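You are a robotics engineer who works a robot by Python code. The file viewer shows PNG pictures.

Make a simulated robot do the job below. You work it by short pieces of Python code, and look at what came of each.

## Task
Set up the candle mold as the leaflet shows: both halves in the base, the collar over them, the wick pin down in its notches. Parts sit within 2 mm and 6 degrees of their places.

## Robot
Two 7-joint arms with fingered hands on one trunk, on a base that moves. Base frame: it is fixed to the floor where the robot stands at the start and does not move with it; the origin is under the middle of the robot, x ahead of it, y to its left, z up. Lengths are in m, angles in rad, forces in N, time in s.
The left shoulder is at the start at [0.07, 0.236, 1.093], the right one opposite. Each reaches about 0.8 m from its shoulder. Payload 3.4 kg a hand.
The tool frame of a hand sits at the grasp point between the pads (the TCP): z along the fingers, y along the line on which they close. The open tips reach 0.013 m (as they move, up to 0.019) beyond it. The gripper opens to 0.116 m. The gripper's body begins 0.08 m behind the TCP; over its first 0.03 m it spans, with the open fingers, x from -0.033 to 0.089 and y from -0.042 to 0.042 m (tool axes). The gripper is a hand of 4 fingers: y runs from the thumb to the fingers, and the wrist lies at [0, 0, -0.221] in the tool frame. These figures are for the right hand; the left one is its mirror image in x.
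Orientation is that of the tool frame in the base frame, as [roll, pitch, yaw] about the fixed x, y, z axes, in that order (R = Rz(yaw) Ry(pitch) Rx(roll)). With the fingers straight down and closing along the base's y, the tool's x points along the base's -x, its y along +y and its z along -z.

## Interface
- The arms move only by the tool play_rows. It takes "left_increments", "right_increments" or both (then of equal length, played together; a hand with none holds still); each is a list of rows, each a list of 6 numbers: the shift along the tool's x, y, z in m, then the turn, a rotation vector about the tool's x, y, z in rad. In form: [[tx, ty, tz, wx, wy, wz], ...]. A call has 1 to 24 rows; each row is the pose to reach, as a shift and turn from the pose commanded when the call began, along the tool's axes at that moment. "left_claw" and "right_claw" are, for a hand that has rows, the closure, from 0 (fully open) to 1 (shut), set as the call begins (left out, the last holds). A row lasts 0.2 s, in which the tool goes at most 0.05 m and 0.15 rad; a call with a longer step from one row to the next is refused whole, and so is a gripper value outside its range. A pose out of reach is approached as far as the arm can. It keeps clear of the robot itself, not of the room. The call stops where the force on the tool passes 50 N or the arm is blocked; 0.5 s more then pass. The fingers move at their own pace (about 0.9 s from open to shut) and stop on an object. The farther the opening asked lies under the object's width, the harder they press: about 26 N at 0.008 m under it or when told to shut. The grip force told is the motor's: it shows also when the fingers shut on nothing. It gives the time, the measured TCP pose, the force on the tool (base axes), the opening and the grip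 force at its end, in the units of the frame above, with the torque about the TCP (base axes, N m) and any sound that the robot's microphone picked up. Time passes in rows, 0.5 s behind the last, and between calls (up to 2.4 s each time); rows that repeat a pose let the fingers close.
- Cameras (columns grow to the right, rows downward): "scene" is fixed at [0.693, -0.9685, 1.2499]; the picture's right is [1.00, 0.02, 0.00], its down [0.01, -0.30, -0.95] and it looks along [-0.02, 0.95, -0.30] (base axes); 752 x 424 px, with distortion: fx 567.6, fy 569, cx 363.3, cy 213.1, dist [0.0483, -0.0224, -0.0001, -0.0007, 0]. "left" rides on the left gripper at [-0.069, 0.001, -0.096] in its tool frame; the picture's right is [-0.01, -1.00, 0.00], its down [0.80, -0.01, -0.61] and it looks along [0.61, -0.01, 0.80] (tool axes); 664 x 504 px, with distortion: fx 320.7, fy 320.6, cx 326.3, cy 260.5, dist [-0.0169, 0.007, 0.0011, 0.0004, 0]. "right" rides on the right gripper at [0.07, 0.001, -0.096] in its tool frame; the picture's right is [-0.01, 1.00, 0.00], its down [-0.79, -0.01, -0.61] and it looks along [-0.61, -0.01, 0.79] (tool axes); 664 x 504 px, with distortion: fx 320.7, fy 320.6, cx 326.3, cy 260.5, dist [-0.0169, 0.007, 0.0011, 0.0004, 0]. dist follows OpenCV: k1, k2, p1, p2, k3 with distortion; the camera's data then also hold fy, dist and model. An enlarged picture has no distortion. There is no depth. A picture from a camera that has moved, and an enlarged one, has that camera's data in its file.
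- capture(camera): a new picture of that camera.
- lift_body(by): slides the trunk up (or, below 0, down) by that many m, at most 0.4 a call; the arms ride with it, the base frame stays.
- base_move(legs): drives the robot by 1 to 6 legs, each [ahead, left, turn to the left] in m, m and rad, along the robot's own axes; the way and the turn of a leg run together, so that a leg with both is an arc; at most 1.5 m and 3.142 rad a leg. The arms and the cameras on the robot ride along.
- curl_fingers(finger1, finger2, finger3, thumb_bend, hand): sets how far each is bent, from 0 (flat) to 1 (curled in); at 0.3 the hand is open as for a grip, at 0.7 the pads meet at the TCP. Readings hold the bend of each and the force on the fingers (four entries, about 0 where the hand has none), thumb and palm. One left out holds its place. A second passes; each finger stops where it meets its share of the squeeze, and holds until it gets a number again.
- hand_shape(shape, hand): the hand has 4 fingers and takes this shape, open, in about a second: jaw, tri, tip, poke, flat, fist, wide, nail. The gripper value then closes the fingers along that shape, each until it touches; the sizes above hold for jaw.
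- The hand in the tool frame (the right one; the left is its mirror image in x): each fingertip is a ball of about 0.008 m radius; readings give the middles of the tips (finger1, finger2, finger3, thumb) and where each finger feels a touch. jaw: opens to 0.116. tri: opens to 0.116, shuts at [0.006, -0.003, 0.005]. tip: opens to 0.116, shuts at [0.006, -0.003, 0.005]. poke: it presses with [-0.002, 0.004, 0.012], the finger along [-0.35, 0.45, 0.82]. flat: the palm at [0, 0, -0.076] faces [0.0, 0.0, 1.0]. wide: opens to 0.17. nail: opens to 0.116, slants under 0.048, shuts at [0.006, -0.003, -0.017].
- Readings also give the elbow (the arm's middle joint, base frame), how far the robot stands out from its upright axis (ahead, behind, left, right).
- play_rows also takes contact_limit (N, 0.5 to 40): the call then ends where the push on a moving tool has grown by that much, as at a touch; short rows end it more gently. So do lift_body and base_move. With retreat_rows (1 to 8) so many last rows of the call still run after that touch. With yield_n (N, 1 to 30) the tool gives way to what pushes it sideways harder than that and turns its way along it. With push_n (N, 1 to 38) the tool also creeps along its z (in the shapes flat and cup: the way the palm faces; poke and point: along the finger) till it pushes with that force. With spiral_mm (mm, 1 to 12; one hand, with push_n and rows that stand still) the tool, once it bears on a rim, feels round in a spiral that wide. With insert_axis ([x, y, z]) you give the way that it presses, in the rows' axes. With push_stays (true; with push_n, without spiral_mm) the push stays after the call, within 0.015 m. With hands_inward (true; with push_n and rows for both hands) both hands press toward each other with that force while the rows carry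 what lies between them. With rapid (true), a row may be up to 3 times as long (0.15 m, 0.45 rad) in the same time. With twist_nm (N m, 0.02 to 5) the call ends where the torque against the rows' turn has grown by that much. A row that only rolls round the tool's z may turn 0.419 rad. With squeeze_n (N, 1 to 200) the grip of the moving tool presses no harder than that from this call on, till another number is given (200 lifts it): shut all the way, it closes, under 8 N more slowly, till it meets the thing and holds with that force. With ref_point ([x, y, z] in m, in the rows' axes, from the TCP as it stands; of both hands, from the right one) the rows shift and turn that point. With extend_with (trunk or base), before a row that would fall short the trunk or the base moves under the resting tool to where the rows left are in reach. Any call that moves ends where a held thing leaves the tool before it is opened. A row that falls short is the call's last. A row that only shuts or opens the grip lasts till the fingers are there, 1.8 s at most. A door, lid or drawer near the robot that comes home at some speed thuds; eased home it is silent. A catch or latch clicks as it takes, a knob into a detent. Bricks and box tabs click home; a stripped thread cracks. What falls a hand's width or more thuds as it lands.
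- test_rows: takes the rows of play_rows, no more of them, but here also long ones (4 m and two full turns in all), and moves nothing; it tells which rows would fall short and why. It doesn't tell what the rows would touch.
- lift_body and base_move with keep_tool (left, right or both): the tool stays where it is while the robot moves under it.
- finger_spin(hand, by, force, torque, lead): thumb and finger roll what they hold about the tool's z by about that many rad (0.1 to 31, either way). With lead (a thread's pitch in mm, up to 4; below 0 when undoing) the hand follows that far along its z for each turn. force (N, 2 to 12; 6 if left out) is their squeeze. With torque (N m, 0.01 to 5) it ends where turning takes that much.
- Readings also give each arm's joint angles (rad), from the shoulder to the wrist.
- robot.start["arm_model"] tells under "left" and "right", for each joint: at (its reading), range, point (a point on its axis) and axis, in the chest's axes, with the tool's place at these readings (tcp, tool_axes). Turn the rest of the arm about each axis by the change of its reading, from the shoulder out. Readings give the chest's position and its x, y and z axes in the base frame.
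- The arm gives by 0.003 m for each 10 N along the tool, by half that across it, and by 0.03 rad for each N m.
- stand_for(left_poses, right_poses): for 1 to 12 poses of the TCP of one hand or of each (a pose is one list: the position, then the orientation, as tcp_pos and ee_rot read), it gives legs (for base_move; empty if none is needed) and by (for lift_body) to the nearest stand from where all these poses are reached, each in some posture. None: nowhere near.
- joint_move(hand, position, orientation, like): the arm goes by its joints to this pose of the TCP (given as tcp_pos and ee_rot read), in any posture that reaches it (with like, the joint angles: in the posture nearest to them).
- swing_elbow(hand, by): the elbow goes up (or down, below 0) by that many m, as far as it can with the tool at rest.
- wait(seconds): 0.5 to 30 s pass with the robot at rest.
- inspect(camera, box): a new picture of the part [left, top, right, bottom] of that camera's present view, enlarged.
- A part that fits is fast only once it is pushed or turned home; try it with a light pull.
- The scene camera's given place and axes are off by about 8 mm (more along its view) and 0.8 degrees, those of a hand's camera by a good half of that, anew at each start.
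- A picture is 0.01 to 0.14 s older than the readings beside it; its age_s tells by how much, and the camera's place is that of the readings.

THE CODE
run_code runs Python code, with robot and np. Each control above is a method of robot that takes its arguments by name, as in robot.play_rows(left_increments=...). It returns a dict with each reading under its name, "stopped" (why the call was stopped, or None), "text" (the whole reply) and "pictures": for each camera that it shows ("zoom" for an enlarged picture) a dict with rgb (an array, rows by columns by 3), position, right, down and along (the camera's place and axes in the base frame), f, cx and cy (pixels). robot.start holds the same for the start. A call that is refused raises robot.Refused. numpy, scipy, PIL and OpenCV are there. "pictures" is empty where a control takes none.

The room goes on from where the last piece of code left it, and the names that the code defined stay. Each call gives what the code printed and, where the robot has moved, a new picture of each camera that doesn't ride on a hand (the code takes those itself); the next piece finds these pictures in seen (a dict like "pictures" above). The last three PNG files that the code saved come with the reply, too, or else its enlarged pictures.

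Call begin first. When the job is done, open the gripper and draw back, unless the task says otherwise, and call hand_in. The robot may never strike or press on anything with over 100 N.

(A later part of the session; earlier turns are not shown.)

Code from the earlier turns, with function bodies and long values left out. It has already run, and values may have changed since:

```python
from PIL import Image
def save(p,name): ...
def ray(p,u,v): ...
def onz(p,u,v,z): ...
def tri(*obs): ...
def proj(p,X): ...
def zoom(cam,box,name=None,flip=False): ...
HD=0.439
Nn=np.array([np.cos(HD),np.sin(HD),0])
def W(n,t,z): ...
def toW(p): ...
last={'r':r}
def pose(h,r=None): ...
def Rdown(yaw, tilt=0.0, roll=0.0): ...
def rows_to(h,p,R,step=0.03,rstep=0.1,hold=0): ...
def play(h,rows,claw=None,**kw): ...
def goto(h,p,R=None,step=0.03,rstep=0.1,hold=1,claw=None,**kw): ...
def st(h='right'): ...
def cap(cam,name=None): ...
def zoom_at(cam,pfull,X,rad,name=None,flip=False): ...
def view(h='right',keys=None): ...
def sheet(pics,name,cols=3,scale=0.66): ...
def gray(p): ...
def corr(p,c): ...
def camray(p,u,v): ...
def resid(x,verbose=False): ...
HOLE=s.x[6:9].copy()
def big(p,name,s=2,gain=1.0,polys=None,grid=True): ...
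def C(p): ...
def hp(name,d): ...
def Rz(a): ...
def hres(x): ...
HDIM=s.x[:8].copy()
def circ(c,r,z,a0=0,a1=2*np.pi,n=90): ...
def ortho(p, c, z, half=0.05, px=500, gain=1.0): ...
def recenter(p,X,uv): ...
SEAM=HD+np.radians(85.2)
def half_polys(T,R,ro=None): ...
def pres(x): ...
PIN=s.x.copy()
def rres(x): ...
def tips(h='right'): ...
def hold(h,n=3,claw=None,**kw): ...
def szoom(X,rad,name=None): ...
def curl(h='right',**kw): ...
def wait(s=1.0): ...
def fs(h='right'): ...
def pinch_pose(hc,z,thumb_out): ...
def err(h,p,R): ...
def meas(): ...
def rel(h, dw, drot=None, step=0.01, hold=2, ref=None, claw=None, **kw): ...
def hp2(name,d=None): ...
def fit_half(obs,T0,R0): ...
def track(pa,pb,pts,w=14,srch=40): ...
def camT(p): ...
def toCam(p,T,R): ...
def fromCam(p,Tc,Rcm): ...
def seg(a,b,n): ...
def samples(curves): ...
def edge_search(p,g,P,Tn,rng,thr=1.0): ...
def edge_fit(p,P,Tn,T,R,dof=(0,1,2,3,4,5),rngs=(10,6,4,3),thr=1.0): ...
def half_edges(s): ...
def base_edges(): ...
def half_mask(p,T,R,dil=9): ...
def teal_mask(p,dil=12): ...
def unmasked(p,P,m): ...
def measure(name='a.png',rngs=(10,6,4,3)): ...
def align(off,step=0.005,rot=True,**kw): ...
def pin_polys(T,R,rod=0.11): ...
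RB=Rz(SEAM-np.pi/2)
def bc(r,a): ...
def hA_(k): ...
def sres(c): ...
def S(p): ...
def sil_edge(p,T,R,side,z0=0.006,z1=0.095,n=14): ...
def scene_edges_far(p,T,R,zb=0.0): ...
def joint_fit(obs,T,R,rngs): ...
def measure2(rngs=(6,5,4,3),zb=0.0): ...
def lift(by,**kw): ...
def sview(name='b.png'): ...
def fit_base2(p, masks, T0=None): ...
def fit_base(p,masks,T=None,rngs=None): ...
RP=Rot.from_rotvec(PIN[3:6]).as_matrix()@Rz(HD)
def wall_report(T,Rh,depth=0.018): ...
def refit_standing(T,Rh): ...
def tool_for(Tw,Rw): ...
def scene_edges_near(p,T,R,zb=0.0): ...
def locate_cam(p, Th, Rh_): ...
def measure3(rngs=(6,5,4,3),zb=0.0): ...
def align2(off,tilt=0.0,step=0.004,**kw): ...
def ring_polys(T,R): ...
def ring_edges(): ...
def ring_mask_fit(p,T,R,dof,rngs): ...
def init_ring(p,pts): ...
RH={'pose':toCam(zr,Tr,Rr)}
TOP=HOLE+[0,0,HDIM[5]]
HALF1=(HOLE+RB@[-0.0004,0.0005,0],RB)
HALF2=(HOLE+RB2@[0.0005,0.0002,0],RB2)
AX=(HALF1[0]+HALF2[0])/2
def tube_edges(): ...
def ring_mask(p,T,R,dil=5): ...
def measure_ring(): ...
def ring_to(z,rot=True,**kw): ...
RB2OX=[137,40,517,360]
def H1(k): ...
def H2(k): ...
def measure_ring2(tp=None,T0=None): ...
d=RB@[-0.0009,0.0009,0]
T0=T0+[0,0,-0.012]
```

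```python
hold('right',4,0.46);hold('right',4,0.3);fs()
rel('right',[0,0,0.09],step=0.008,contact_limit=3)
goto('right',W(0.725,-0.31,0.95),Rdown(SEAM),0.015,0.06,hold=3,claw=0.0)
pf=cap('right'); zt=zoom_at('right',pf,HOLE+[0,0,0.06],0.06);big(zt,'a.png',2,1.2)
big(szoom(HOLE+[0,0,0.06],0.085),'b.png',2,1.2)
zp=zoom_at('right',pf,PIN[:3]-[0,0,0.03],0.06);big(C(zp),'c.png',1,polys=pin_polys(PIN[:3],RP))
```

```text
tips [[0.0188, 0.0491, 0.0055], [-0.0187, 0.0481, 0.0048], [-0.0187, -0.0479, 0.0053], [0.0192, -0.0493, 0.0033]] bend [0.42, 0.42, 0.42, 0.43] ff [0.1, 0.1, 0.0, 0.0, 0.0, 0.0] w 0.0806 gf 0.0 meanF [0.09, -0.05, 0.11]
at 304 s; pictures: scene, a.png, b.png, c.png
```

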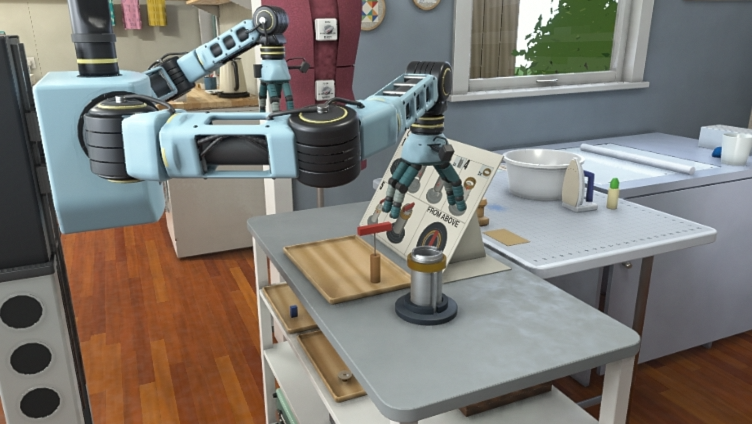

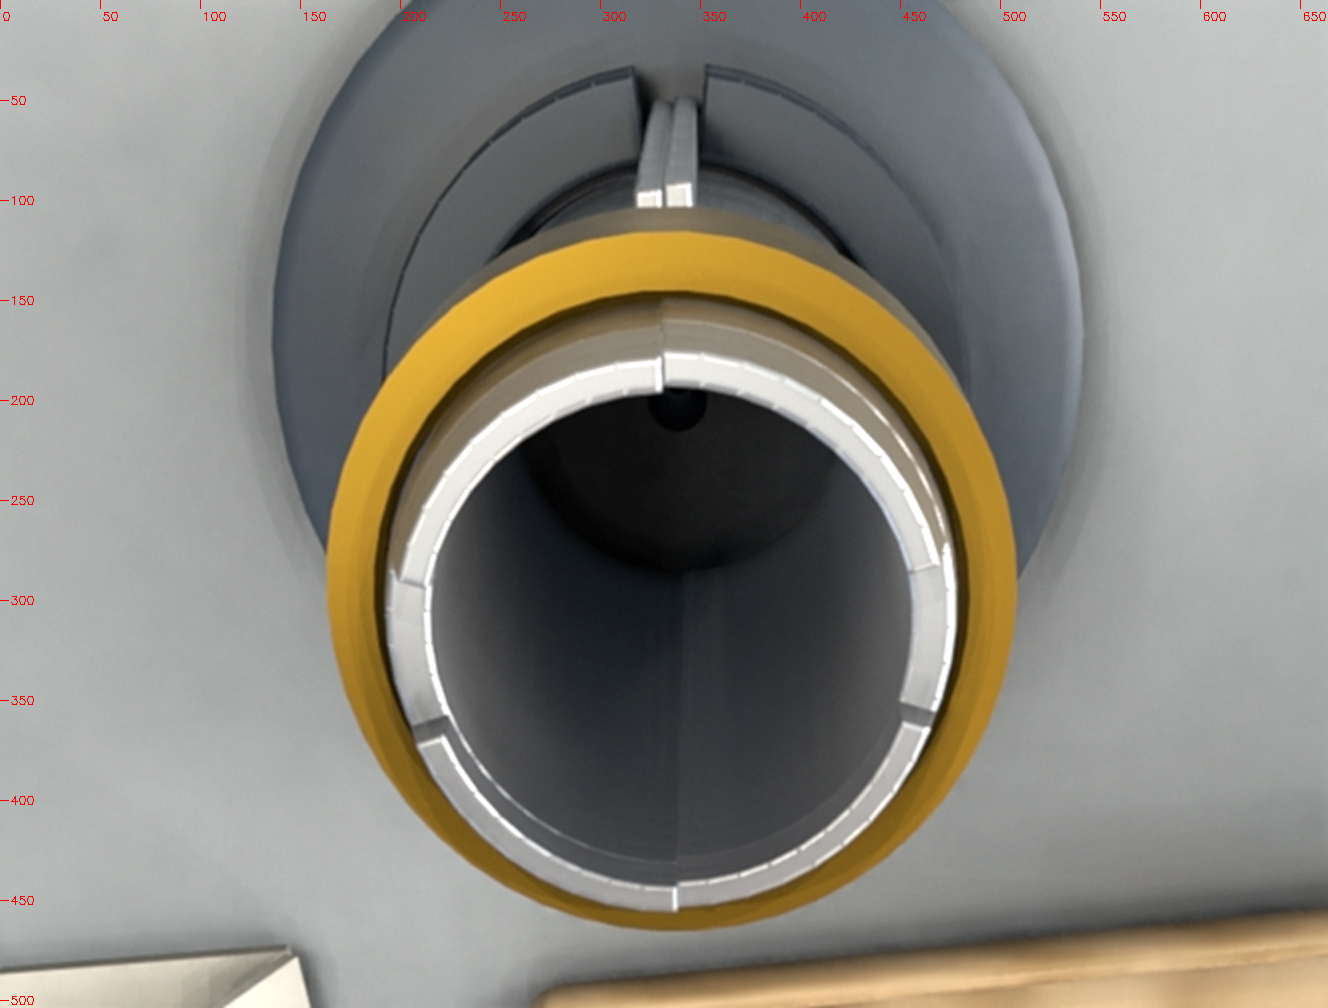

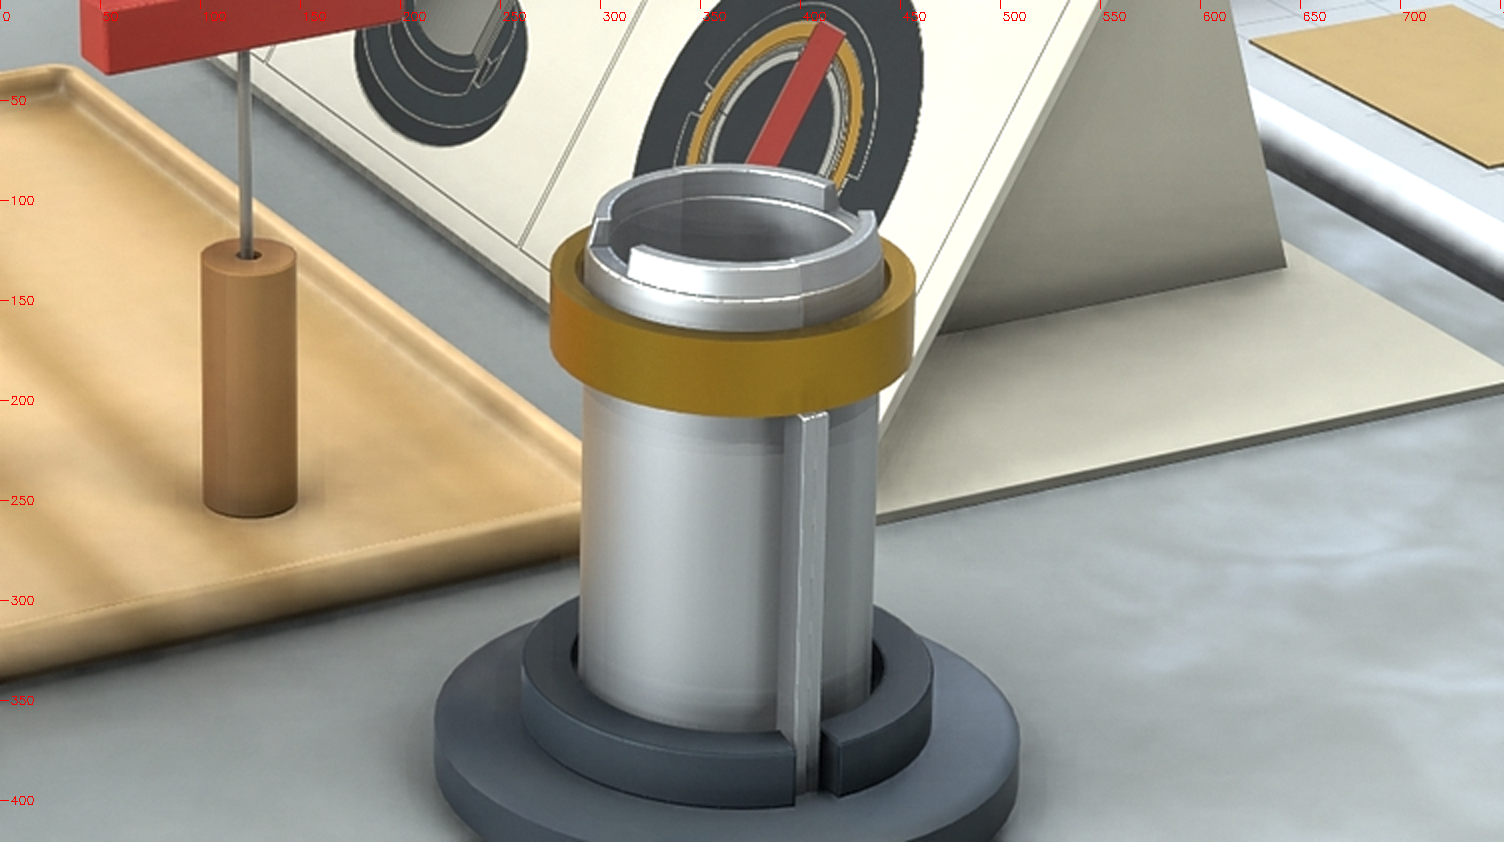

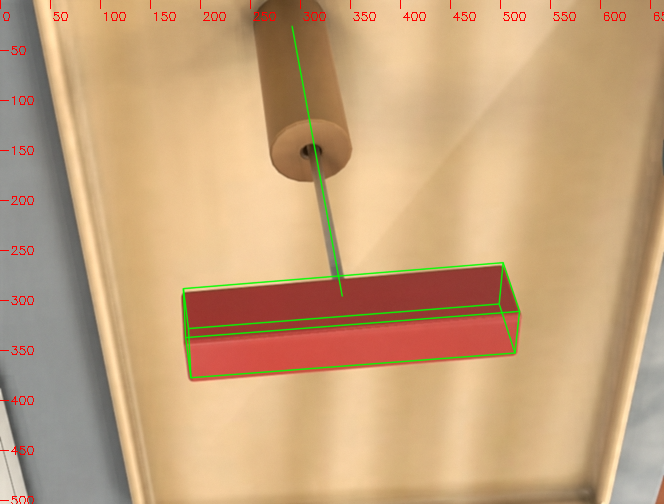

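```python
goto('right',W(0.715,-0.20,0.96),Rdown(HD+np.radians(150)),0.02,0.1)
GPX=np.array([-0.0005-0.0125,0.0008,0.002])
Rg=Rdown(HD+np.pi+0.0106)
goto('right',PIN[:3]+[0,0,0.025]-Rg@GPX,Rg,0.015,0.1,hold=5,claw=0.76);wait(0.6);st();fs()
PBOX=[197,90,457,400]
def pin_edges():
    a,b,c=PIN[6]/2,PIN[7]/2,PIN[8]
    return samples([seg([a,b,0],[-a,b,0],20),seg([a,-b,0],[-a,-b,0],20),seg([a,b,0],[a,-b,0],8),seg([-a,b,0],[-a,-b,0],8),seg([a,b,-c],[a,-b,-c],8),seg([a,b,0],[a,b,-c],6),seg([a,-b,0],[a,-b,-c],6)])
zp=C(zoom('right',PBOX));big(zp,'a.png',2,polys=pin_polys(PIN[:3],RP))
sp_=S(szoom(PIN[:3]-[0,0,0.04],0.09));big(sp_,'b.png',2,polys=pin_polys(PIN[:3],RP))
```

```text
right W [ 0.7062 -0.1631  0.9031] pos [0.7086, 0.1525, 0.9031] rot [3.14, 0.0, 0.452] F [-0.2, 0.1, -0.3] T [0.02, -0.02, 0.01] w 0.0285 gf 0.1 q [1.494, 0.321, -1.422, 1.281, -1.677, 1.665, -0.637]
tips [[0.0194, 0.022, 0.0048], [-0.0189, 0.0219, 0.0047], [-0.0185, -0.0219, 0.0052], [0.0186, -0.0222, 0.004]] bend [0.6, 0.6, 0.6, 0.6] ff [0.1, 0.0, 0.0, 0.1, 0.0, 0.0] w 0.0285 gf 0.1 meanF [-0.14, 0.26, -0.25]
at 310 s; pictures: scene, a.png, b.png
```

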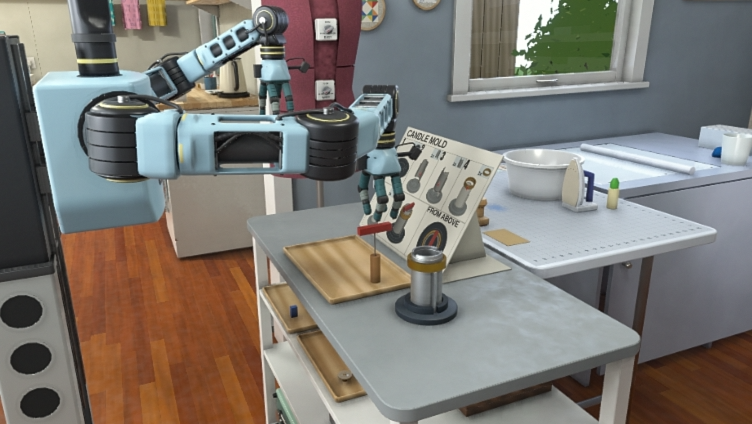

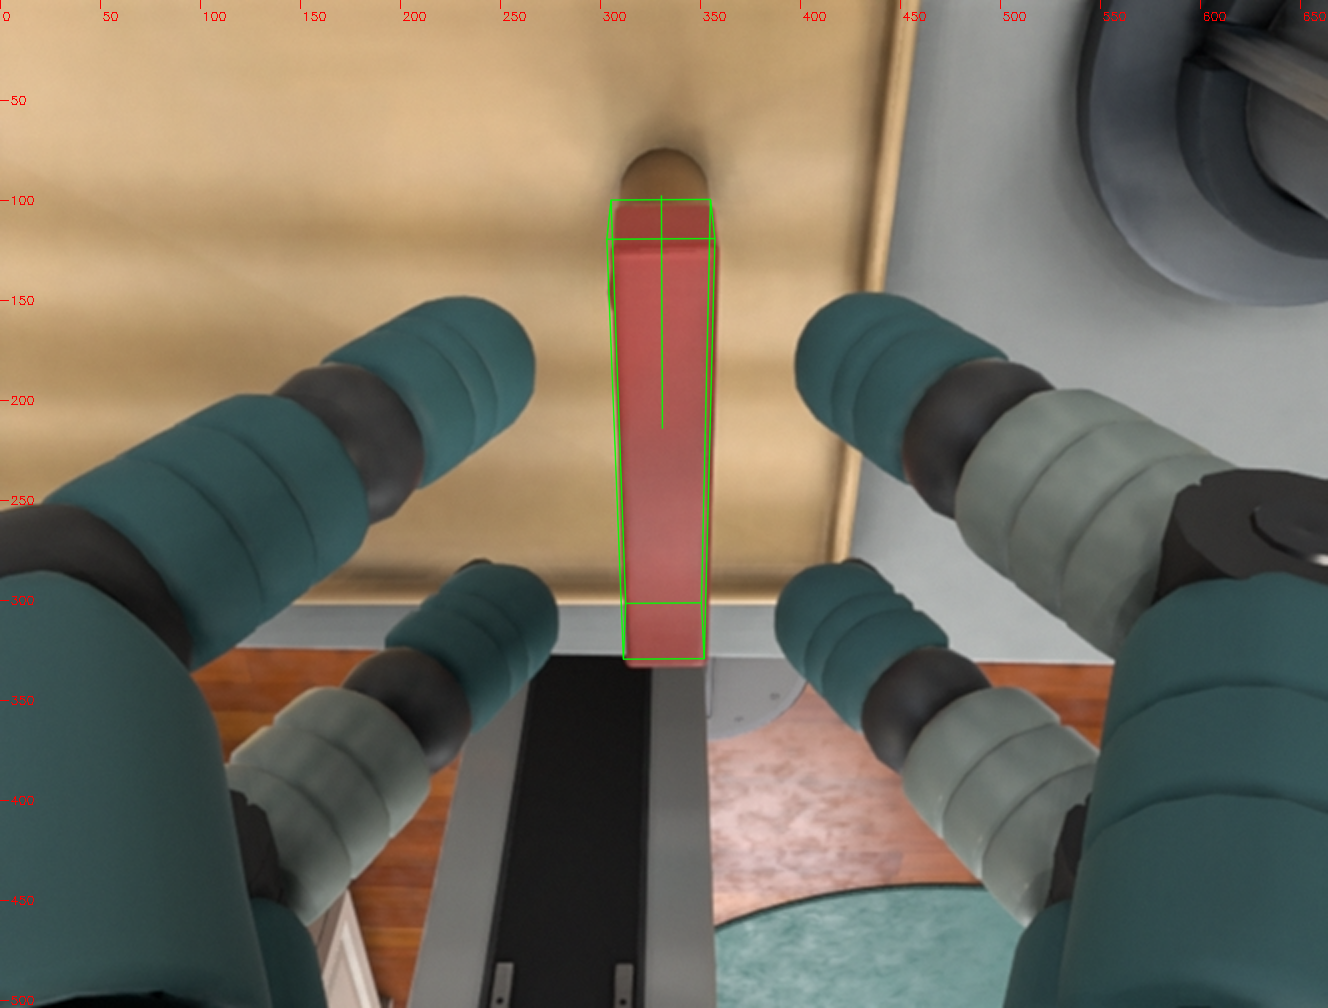

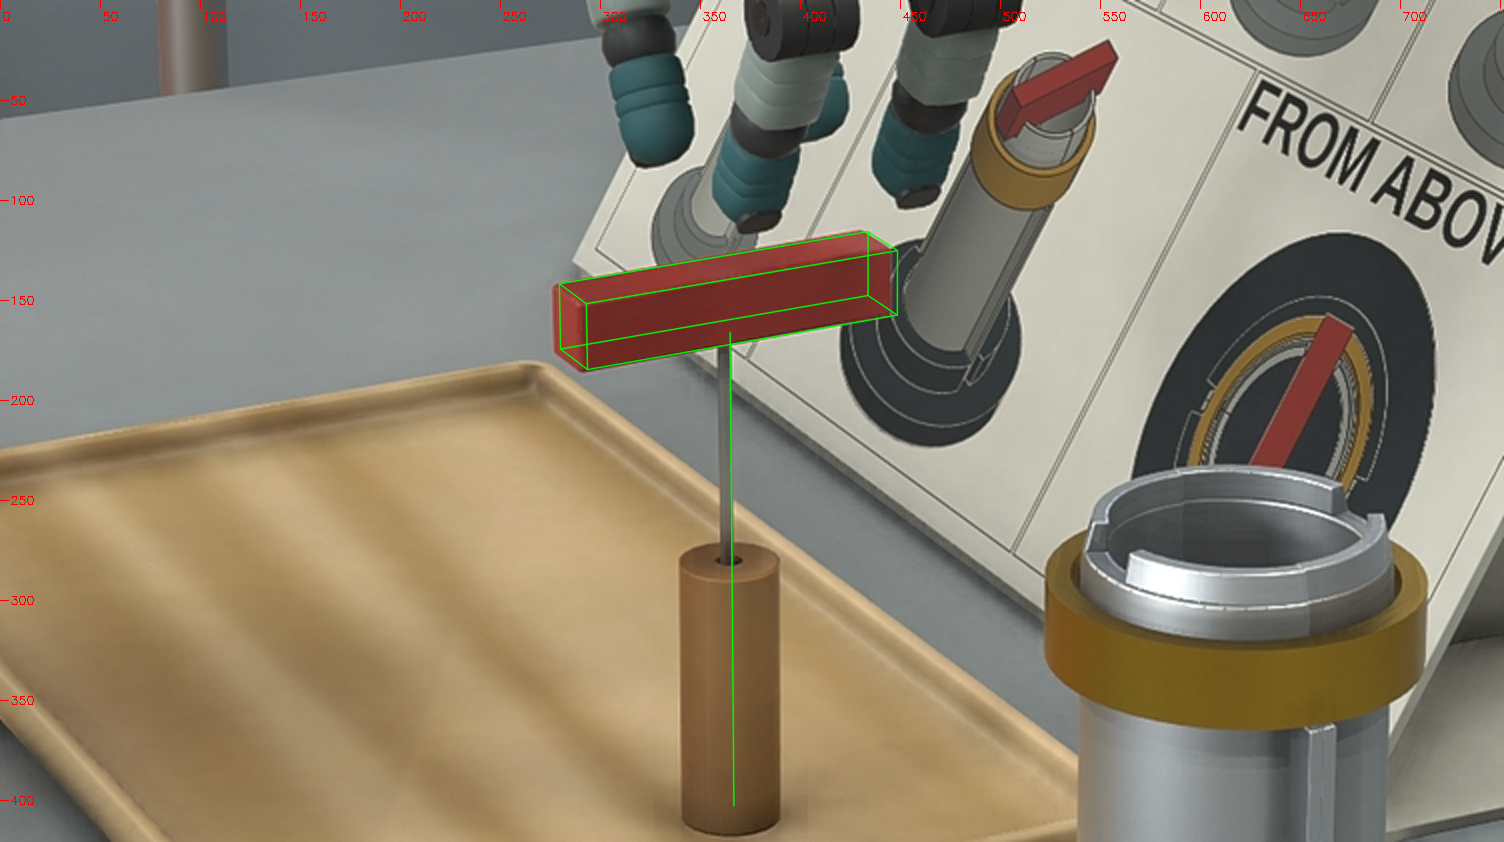

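```python
n=8;mv=np.array([-0.0016,0,0.0315])
play('right',[list(mv*(i+1)/n)+[0,0,0] for i in range(n)]+[list(mv)+[0,0,0]]*2,contact_limit=2.5);wait(0.6);st();fs()
zp=C(zoom('right',PBOX));Tp=PIN[:3]-0.0014*Nn
Tp,Rp,q=edge_fit(zp,*pin_edges(),Tp,RP,dof=(0,1,2,5),rngs=(8,5,3));p1,R1=pose('right');print(q,'bar top centre in tool',R1.T@(Tp-p1)*1000)
big(zp,'a.png',2,polys=pin_polys(Tp,Rp))
sp_=S(szoom(PIN[:3]-[0,0,0.02],0.06));big(sp_,'b.png',2)
```

```text
right W [ 0.7056 -0.1645  0.8699] pos [0.7086, 0.151, 0.8699] rot [3.14, 0.0, 0.452] F [0.3, -0.2, 0.7] T [0.0, 0.03, 0.0] w 0.0285 gf 0.1 q [1.443, 0.325, -1.452, 1.281, -1.709, 1.609, -0.639]
tips [[0.0194, 0.022, 0.0048], [-0.0189, 0.0219, 0.0047], [-0.0185, -0.0219, 0.0052], [0.0186, -0.0222, 0.004]] bend [0.6, 0.6, 0.6, 0.6] ff [0.0, 0.0, 0.0, 0.0, 0.1, 0.0] w 0.0285 gf 0.1 meanF [0.13, -0.13, -0.07]
(0.25, 76, 76) bar top centre in tool [-13.5068   0.1023  -6.1076]
at 313 s; pictures: scene, a.png, b.png
```

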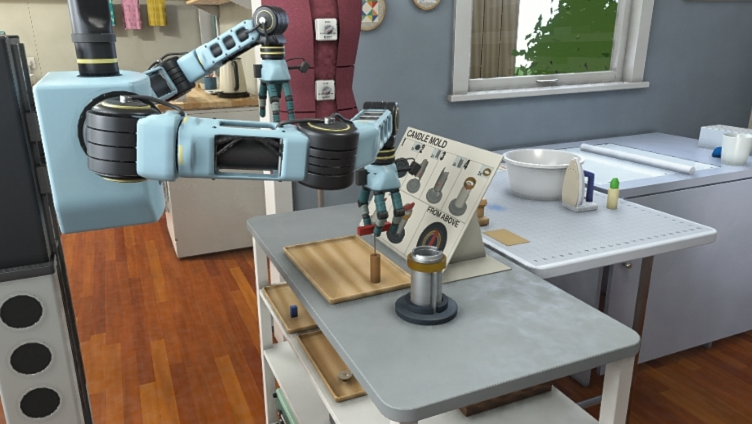

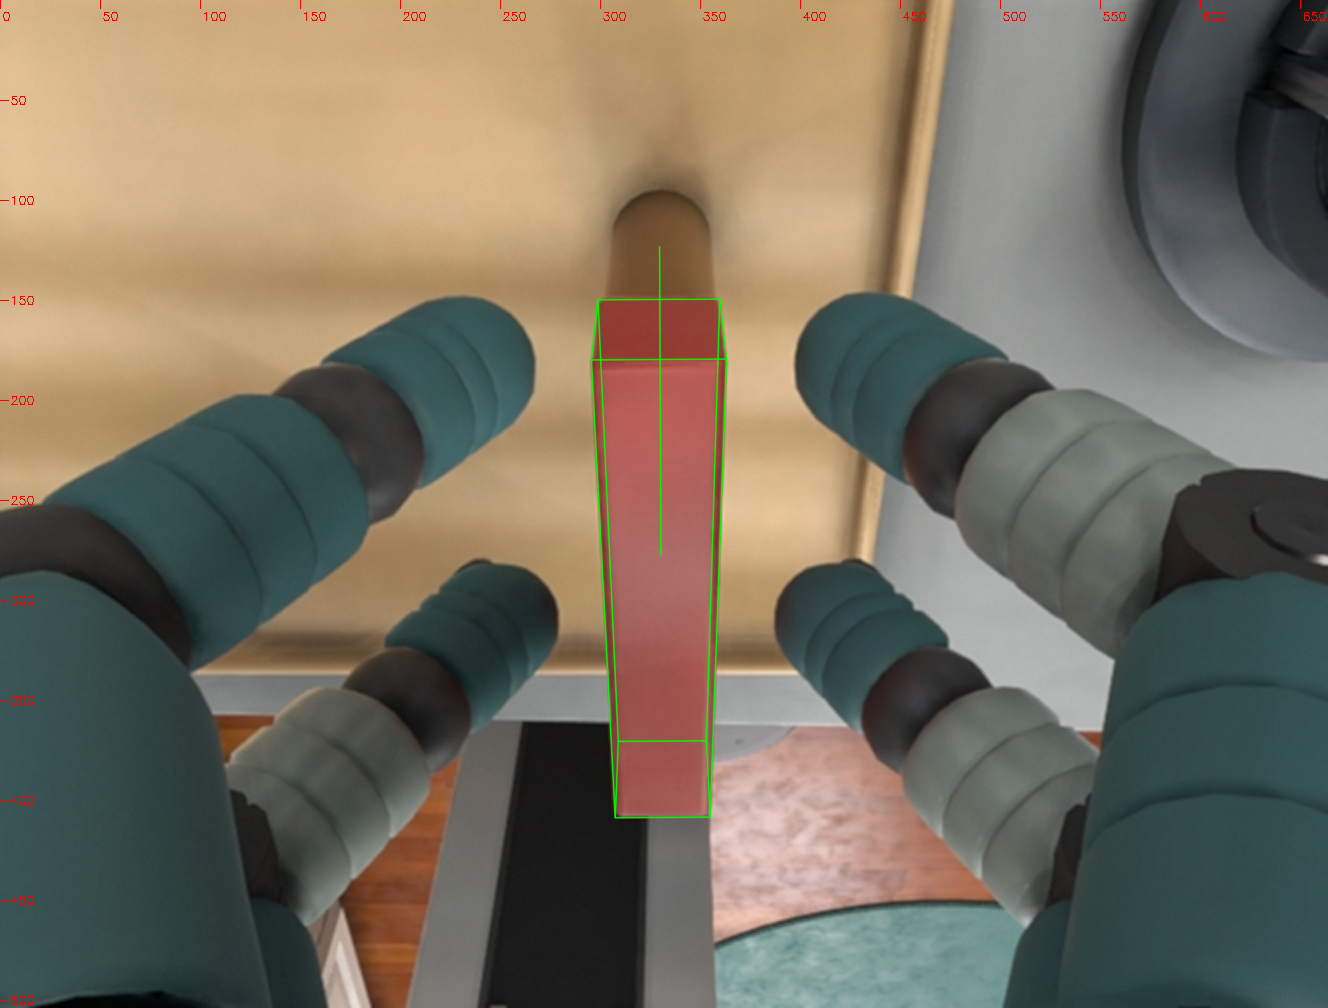

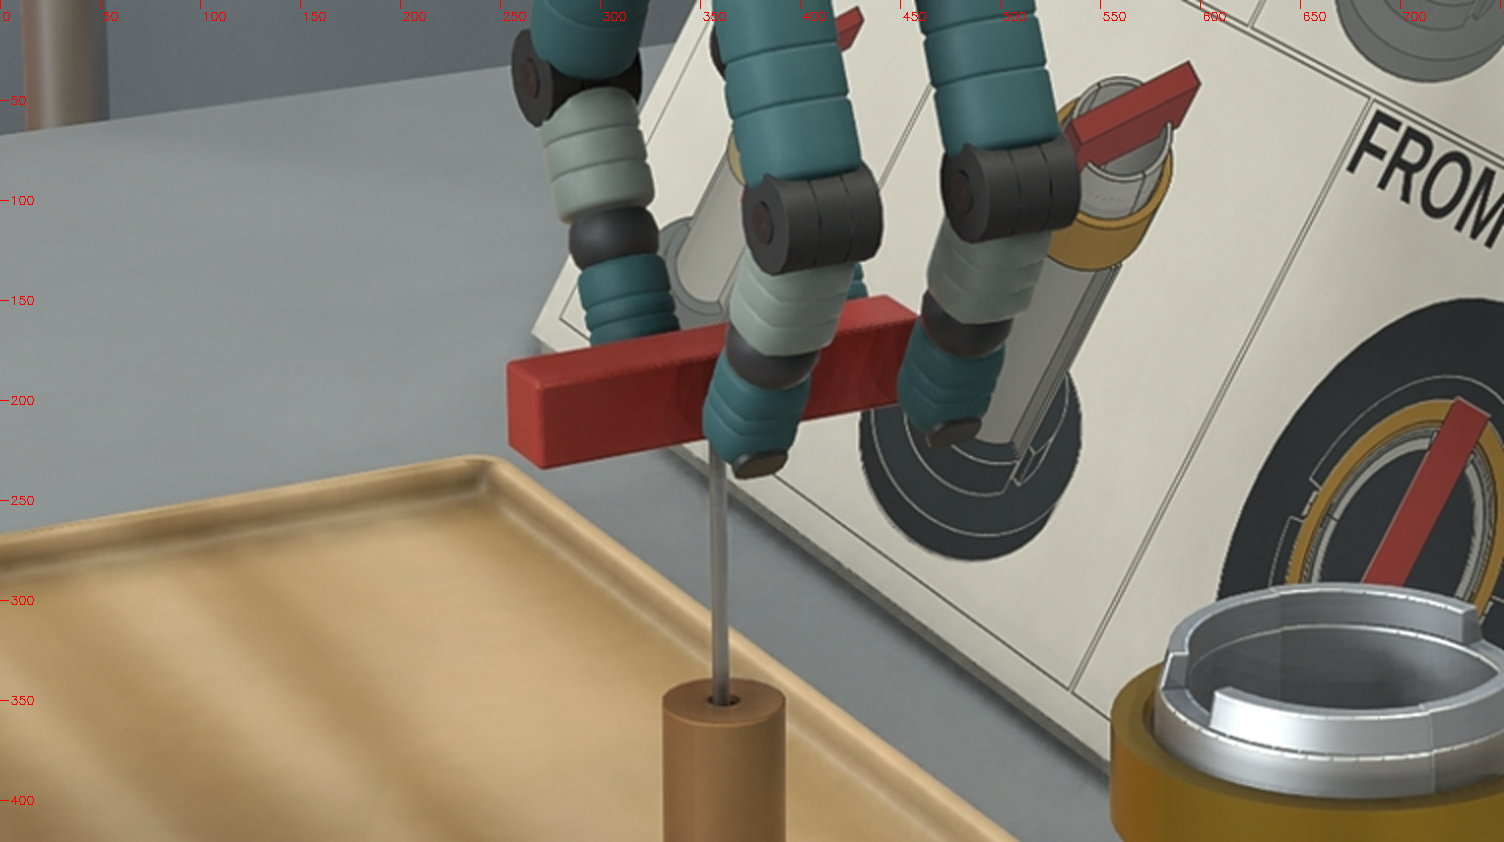

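```python
play('right',[[-0.0016,-0.0006,-0.0018,0,0,0]]*3)
pics=[zoom('right',PBOX)]
for c in (0.84,0.875,0.905,0.935):
    hold('right',4,c);fs()
    ff=last['r']['right_finger forces']
    if min(ff[0],ff[1],ff[2],ff[4])>3.5: break
wait(0.6);fs();print(last['r'].get('right_touch'))
pics.append(zoom('right',PBOX));sheet(pics,'a.png',2,1.0)
sp_=S(szoom(PIN[:3]-[0,0,0.04],0.075));big(sp_,'b.png',2)
```

```text
tips [[0.0192, 0.017, 0.0048], [-0.0191, 0.017, 0.0052], [-0.0193, -0.0171, 0.0055], [0.0193, -0.0171, 0.005]] bend [0.64, 0.64, 0.64, 0.64] ff [0.0, 0.0, 0.0, 0.0, 0.0, 0.0] w 0.018 gf 0.1 meanF [-0.1, 0.25, 0.07]
tips [[0.0186, 0.0132, 0.004], [-0.0187, 0.0126, 0.0038], [-0.019, -0.013, 0.0035], [0.0193, -0.0136, 0.003]] bend [0.67, 0.67, 0.67, 0.65] ff [2.3, 2.4, 2.3, 0.0, 2.2, 0.0] w 0.0158 gf 4.6 meanF [-0.03, 0.3, 0.1]
tips [[0.019, 0.0117, 0.0033], [-0.0191, 0.0124, 0.0025], [-0.0189, -0.0123, 0.0031], [0.0188, -0.0131, 0.0032]] bend [0.68, 0.68, 0.67, 0.65] ff [9.9, 10.9, 10.9, 0.0, 10.1, 0.1] w 0.0154 gf 14.1 meanF [-0.29, 0.23, 0.11]
tips [[0.019, 0.0117, 0.0033], [-0.0191, 0.0124, 0.0025], [-0.0189, -0.0123, 0.0031], [0.0188, -0.0131, 0.0032]] bend [0.68, 0.68, 0.67, 0.65] ff [9.8, 11.0, 10.9, 0.0, 10.1, 0.0] w 0.0154 gf 13.3 meanF [-0.37, 0.06, 0.15]
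[[0.0184, 0.0069, 0.0025], [-0.0189, 0.0071, 0.0031], [-0.0192, -0.0074, 0.0035], [0.0187, -0.007, 0.0025]]
at 318 s; pictures: scene, a.png, b.png
```

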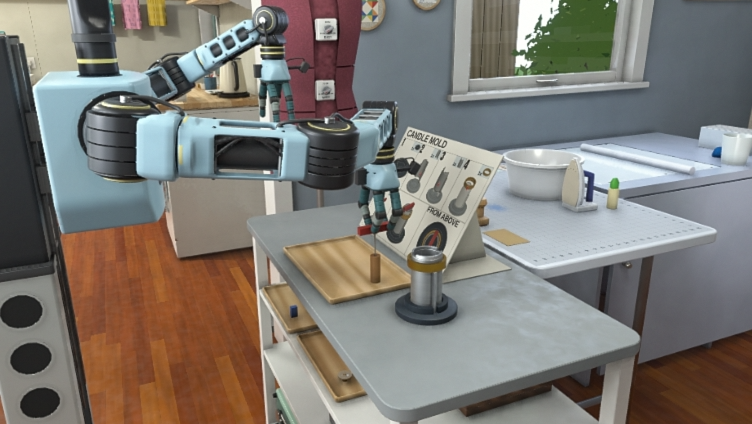

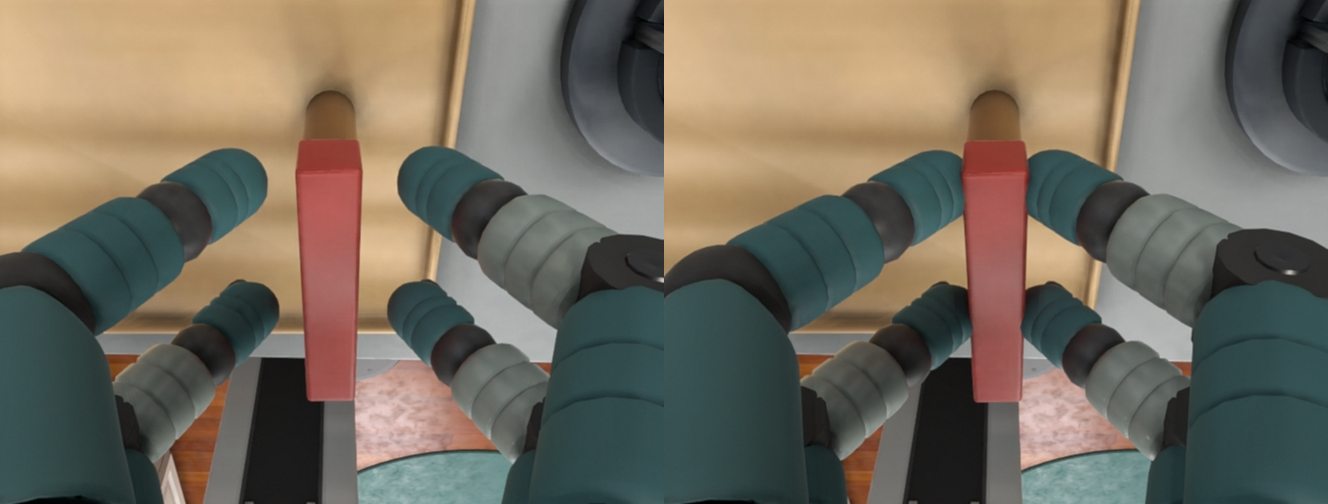

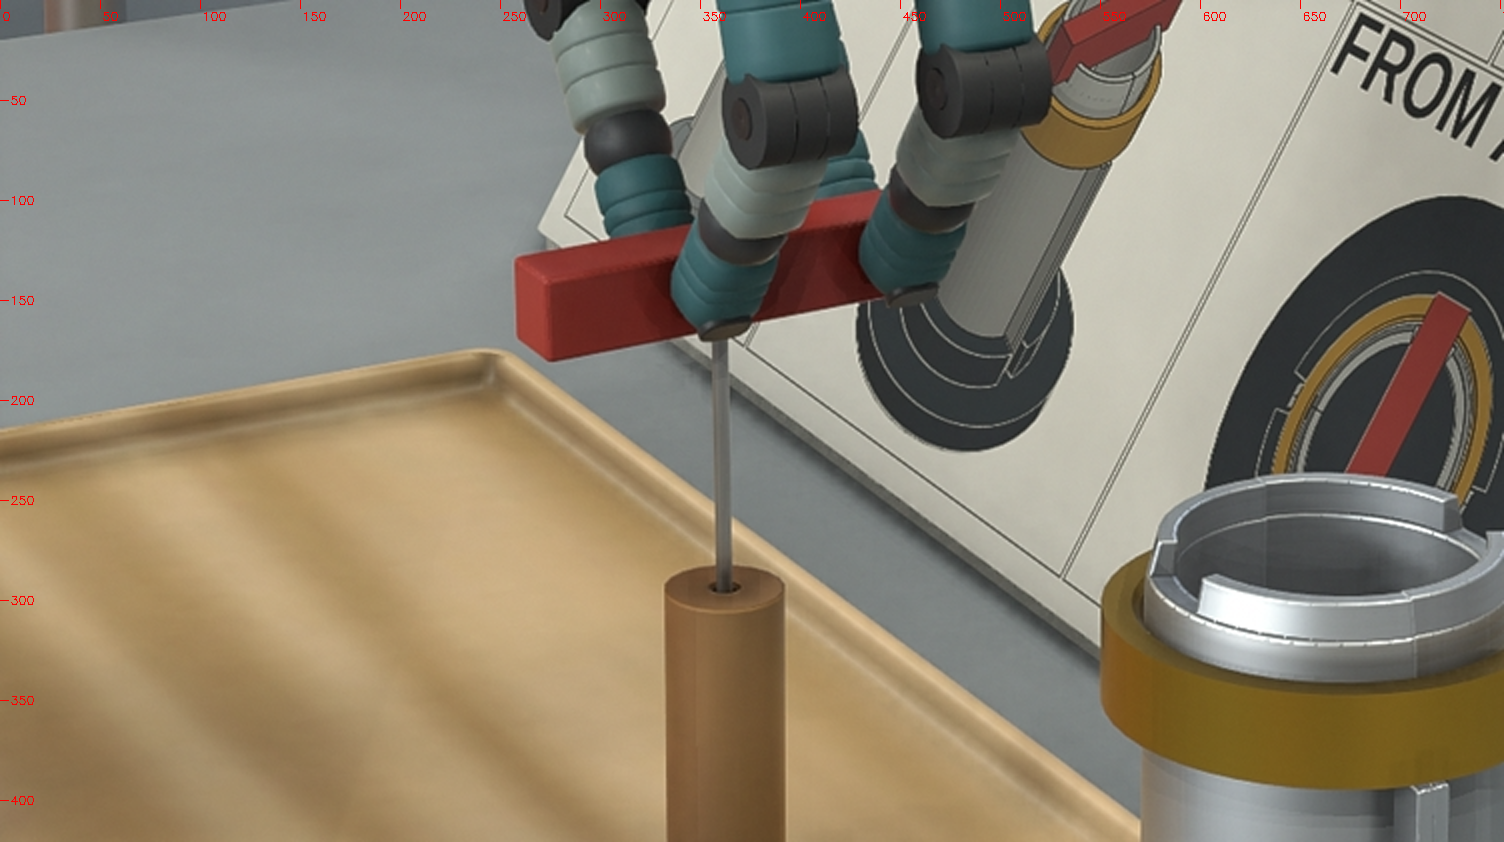

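```python
rel('right',[0,0,0.025],step=0.003,contact_limit=3);wait(0.5);st();fs()
a1=szoom(PIN[:3]-[0,0,0.04],0.10)
if not last['r']['stopped'] and last['r']['right_mean force'][2]>-1.2:
    rel('right',[0,0,0.055],step=0.004,contact_limit=3);wait(0.5);st();fs()
a2=szoom(PIN[:3]-[0,0,0.015],0.115)
Image.fromarray(np.vstack([a1['rgb'],a2['rgb']]).astype('uint8')).save('b.png');zoom('right',PBOX,'a.png');
```

```text
right W [ 0.7039 -0.1632  0.8953] pos [0.7065, 0.1514, 0.8953] rot [3.14, 0.0, 0.452] F [0.4, 0.0, 0.1] T [-0.02, 0.0, -0.03] w 0.0154 gf 13.8 q [1.484, 0.332, -1.429, 1.302, -1.681, 1.656, -0.625]
tips [[0.019, 0.0117, 0.0033], [-0.0191, 0.0124, 0.0025], [-0.0189, -0.0123, 0.0031], [0.0188, -0.0131, 0.0032]] bend [0.68, 0.68, 0.68, 0.65] ff [10.2, 11.6, 11.6, 0.0, 10.2, 0.0] w 0.0154 gf 13.8 meanF [0.22, 0.17, -0.17]
right W [ 0.7043 -0.1643  0.9519] pos [0.7074, 0.1506, 0.9519] rot [3.14, 0.0, 0.452] F [-0.2, -0.8, -0.4] T [0.02, 0.01, 0.02] w 0.0155 gf 13.9 q [1.573, 0.316, -1.381, 1.279, -1.627, 1.751, -0.628]
tips [[0.019, 0.0117, 0.0033], [-0.0191, 0.0124, 0.0025], [-0.0189, -0.0123, 0.0031], [0.0188, -0.0131, 0.0032]] bend [0.68, 0.68, 0.68, 0.65] ff [10.1, 11.8, 11.9, 0.0, 10.0, 0.1] w 0.0155 gf 13.9 meanF [0.4, 0.0, -0.18]
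at 325 s; pictures: scene, b.png, a.png
```

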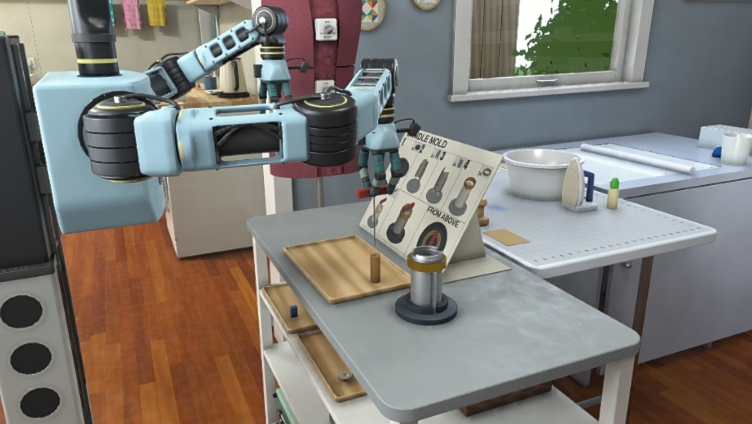

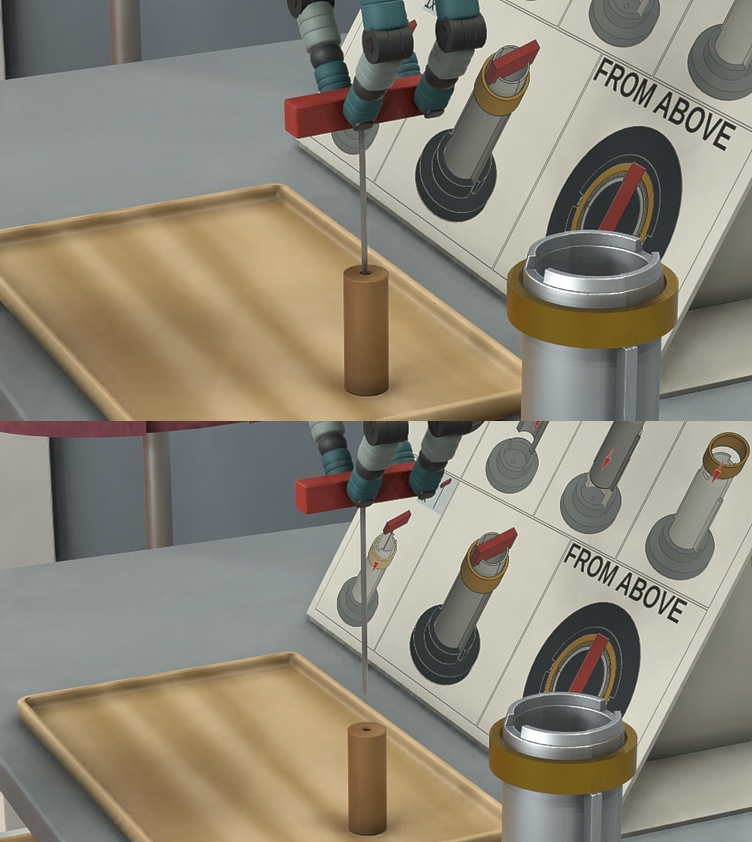

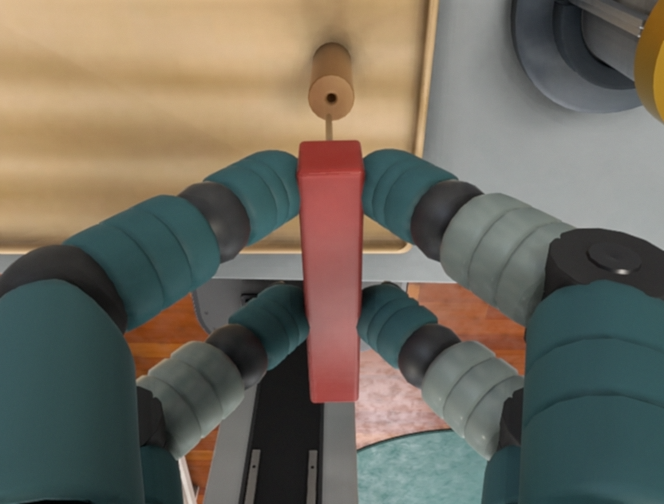

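```python
zp=C(zoom('right',PBOX));p1,R1=pose('right')
Tp=p1+R1@np.array([-0.012,0.0005,-0.0043]);Tp,Rp,q=edge_fit(zp,*pin_edges(),Tp,Rp,dof=(0,1,2,5),rngs=(8,5,3));print(q,R1.T@(Tp-p1)*1000)
Tpt=R1.T@(Tp-p1);PH={'pose':toCam(zp,Tp,Rp)}
rel('right',[0,0,0.06],step=0.01)
Rg=Rdown(SEAM+np.pi/2)
goto('right',AX+[0,0,HDIM[5]+0.127+0.022]-Rg@Tpt,Rg,0.012,0.05,hold=3);wait(0.8);st();fs()
zp=C(zoom('right',PBOX));Tp,Rp=fromCam(zp,*PH['pose'])
big(zp,'a.png',2,polys=pin_polys(Tp,Rp,0.112)+half_polys(*HALF1)[0:4:3]+half_polys(*HALF2)[0:4:3])
sp_=S(szoom(TOP+[0,0,0.07],0.095));big(sp_,'b.png',2)
zt=C(zoom('right',[267,110,397,210]));big(zt,'c.png',1,1.3)
```

```text
(0.4, 76, 76) [-13.3683   0.2911  -3.1898]
right W [ 0.7427 -0.3185  1.0093] pos [0.8076, 0.0274, 1.0093] rot [-3.139, 0.002, 0.359] F [-0.5, 0.3, 0.8] T [0.01, 0.03, -0.02] w 0.0148 gf 12.8 q [1.689, 0.559, -1.374, 1.131, -1.587, 1.845, -0.911]
tips [[0.0189, 0.0118, 0.0047], [-0.0191, 0.0124, 0.0025], [-0.0189, -0.0123, 0.0031], [0.0194, -0.0132, 0.0046]] bend [0.68, 0.68, 0.68, 0.65] ff [8.6, 10.9, 11.3, 0.0, 8.2, 0.1] w 0.0148 gf 12.8 meanF [0.09, -0.17, -0.29]
at 331 s; pictures: scene, a.png, b.png, c.png
```

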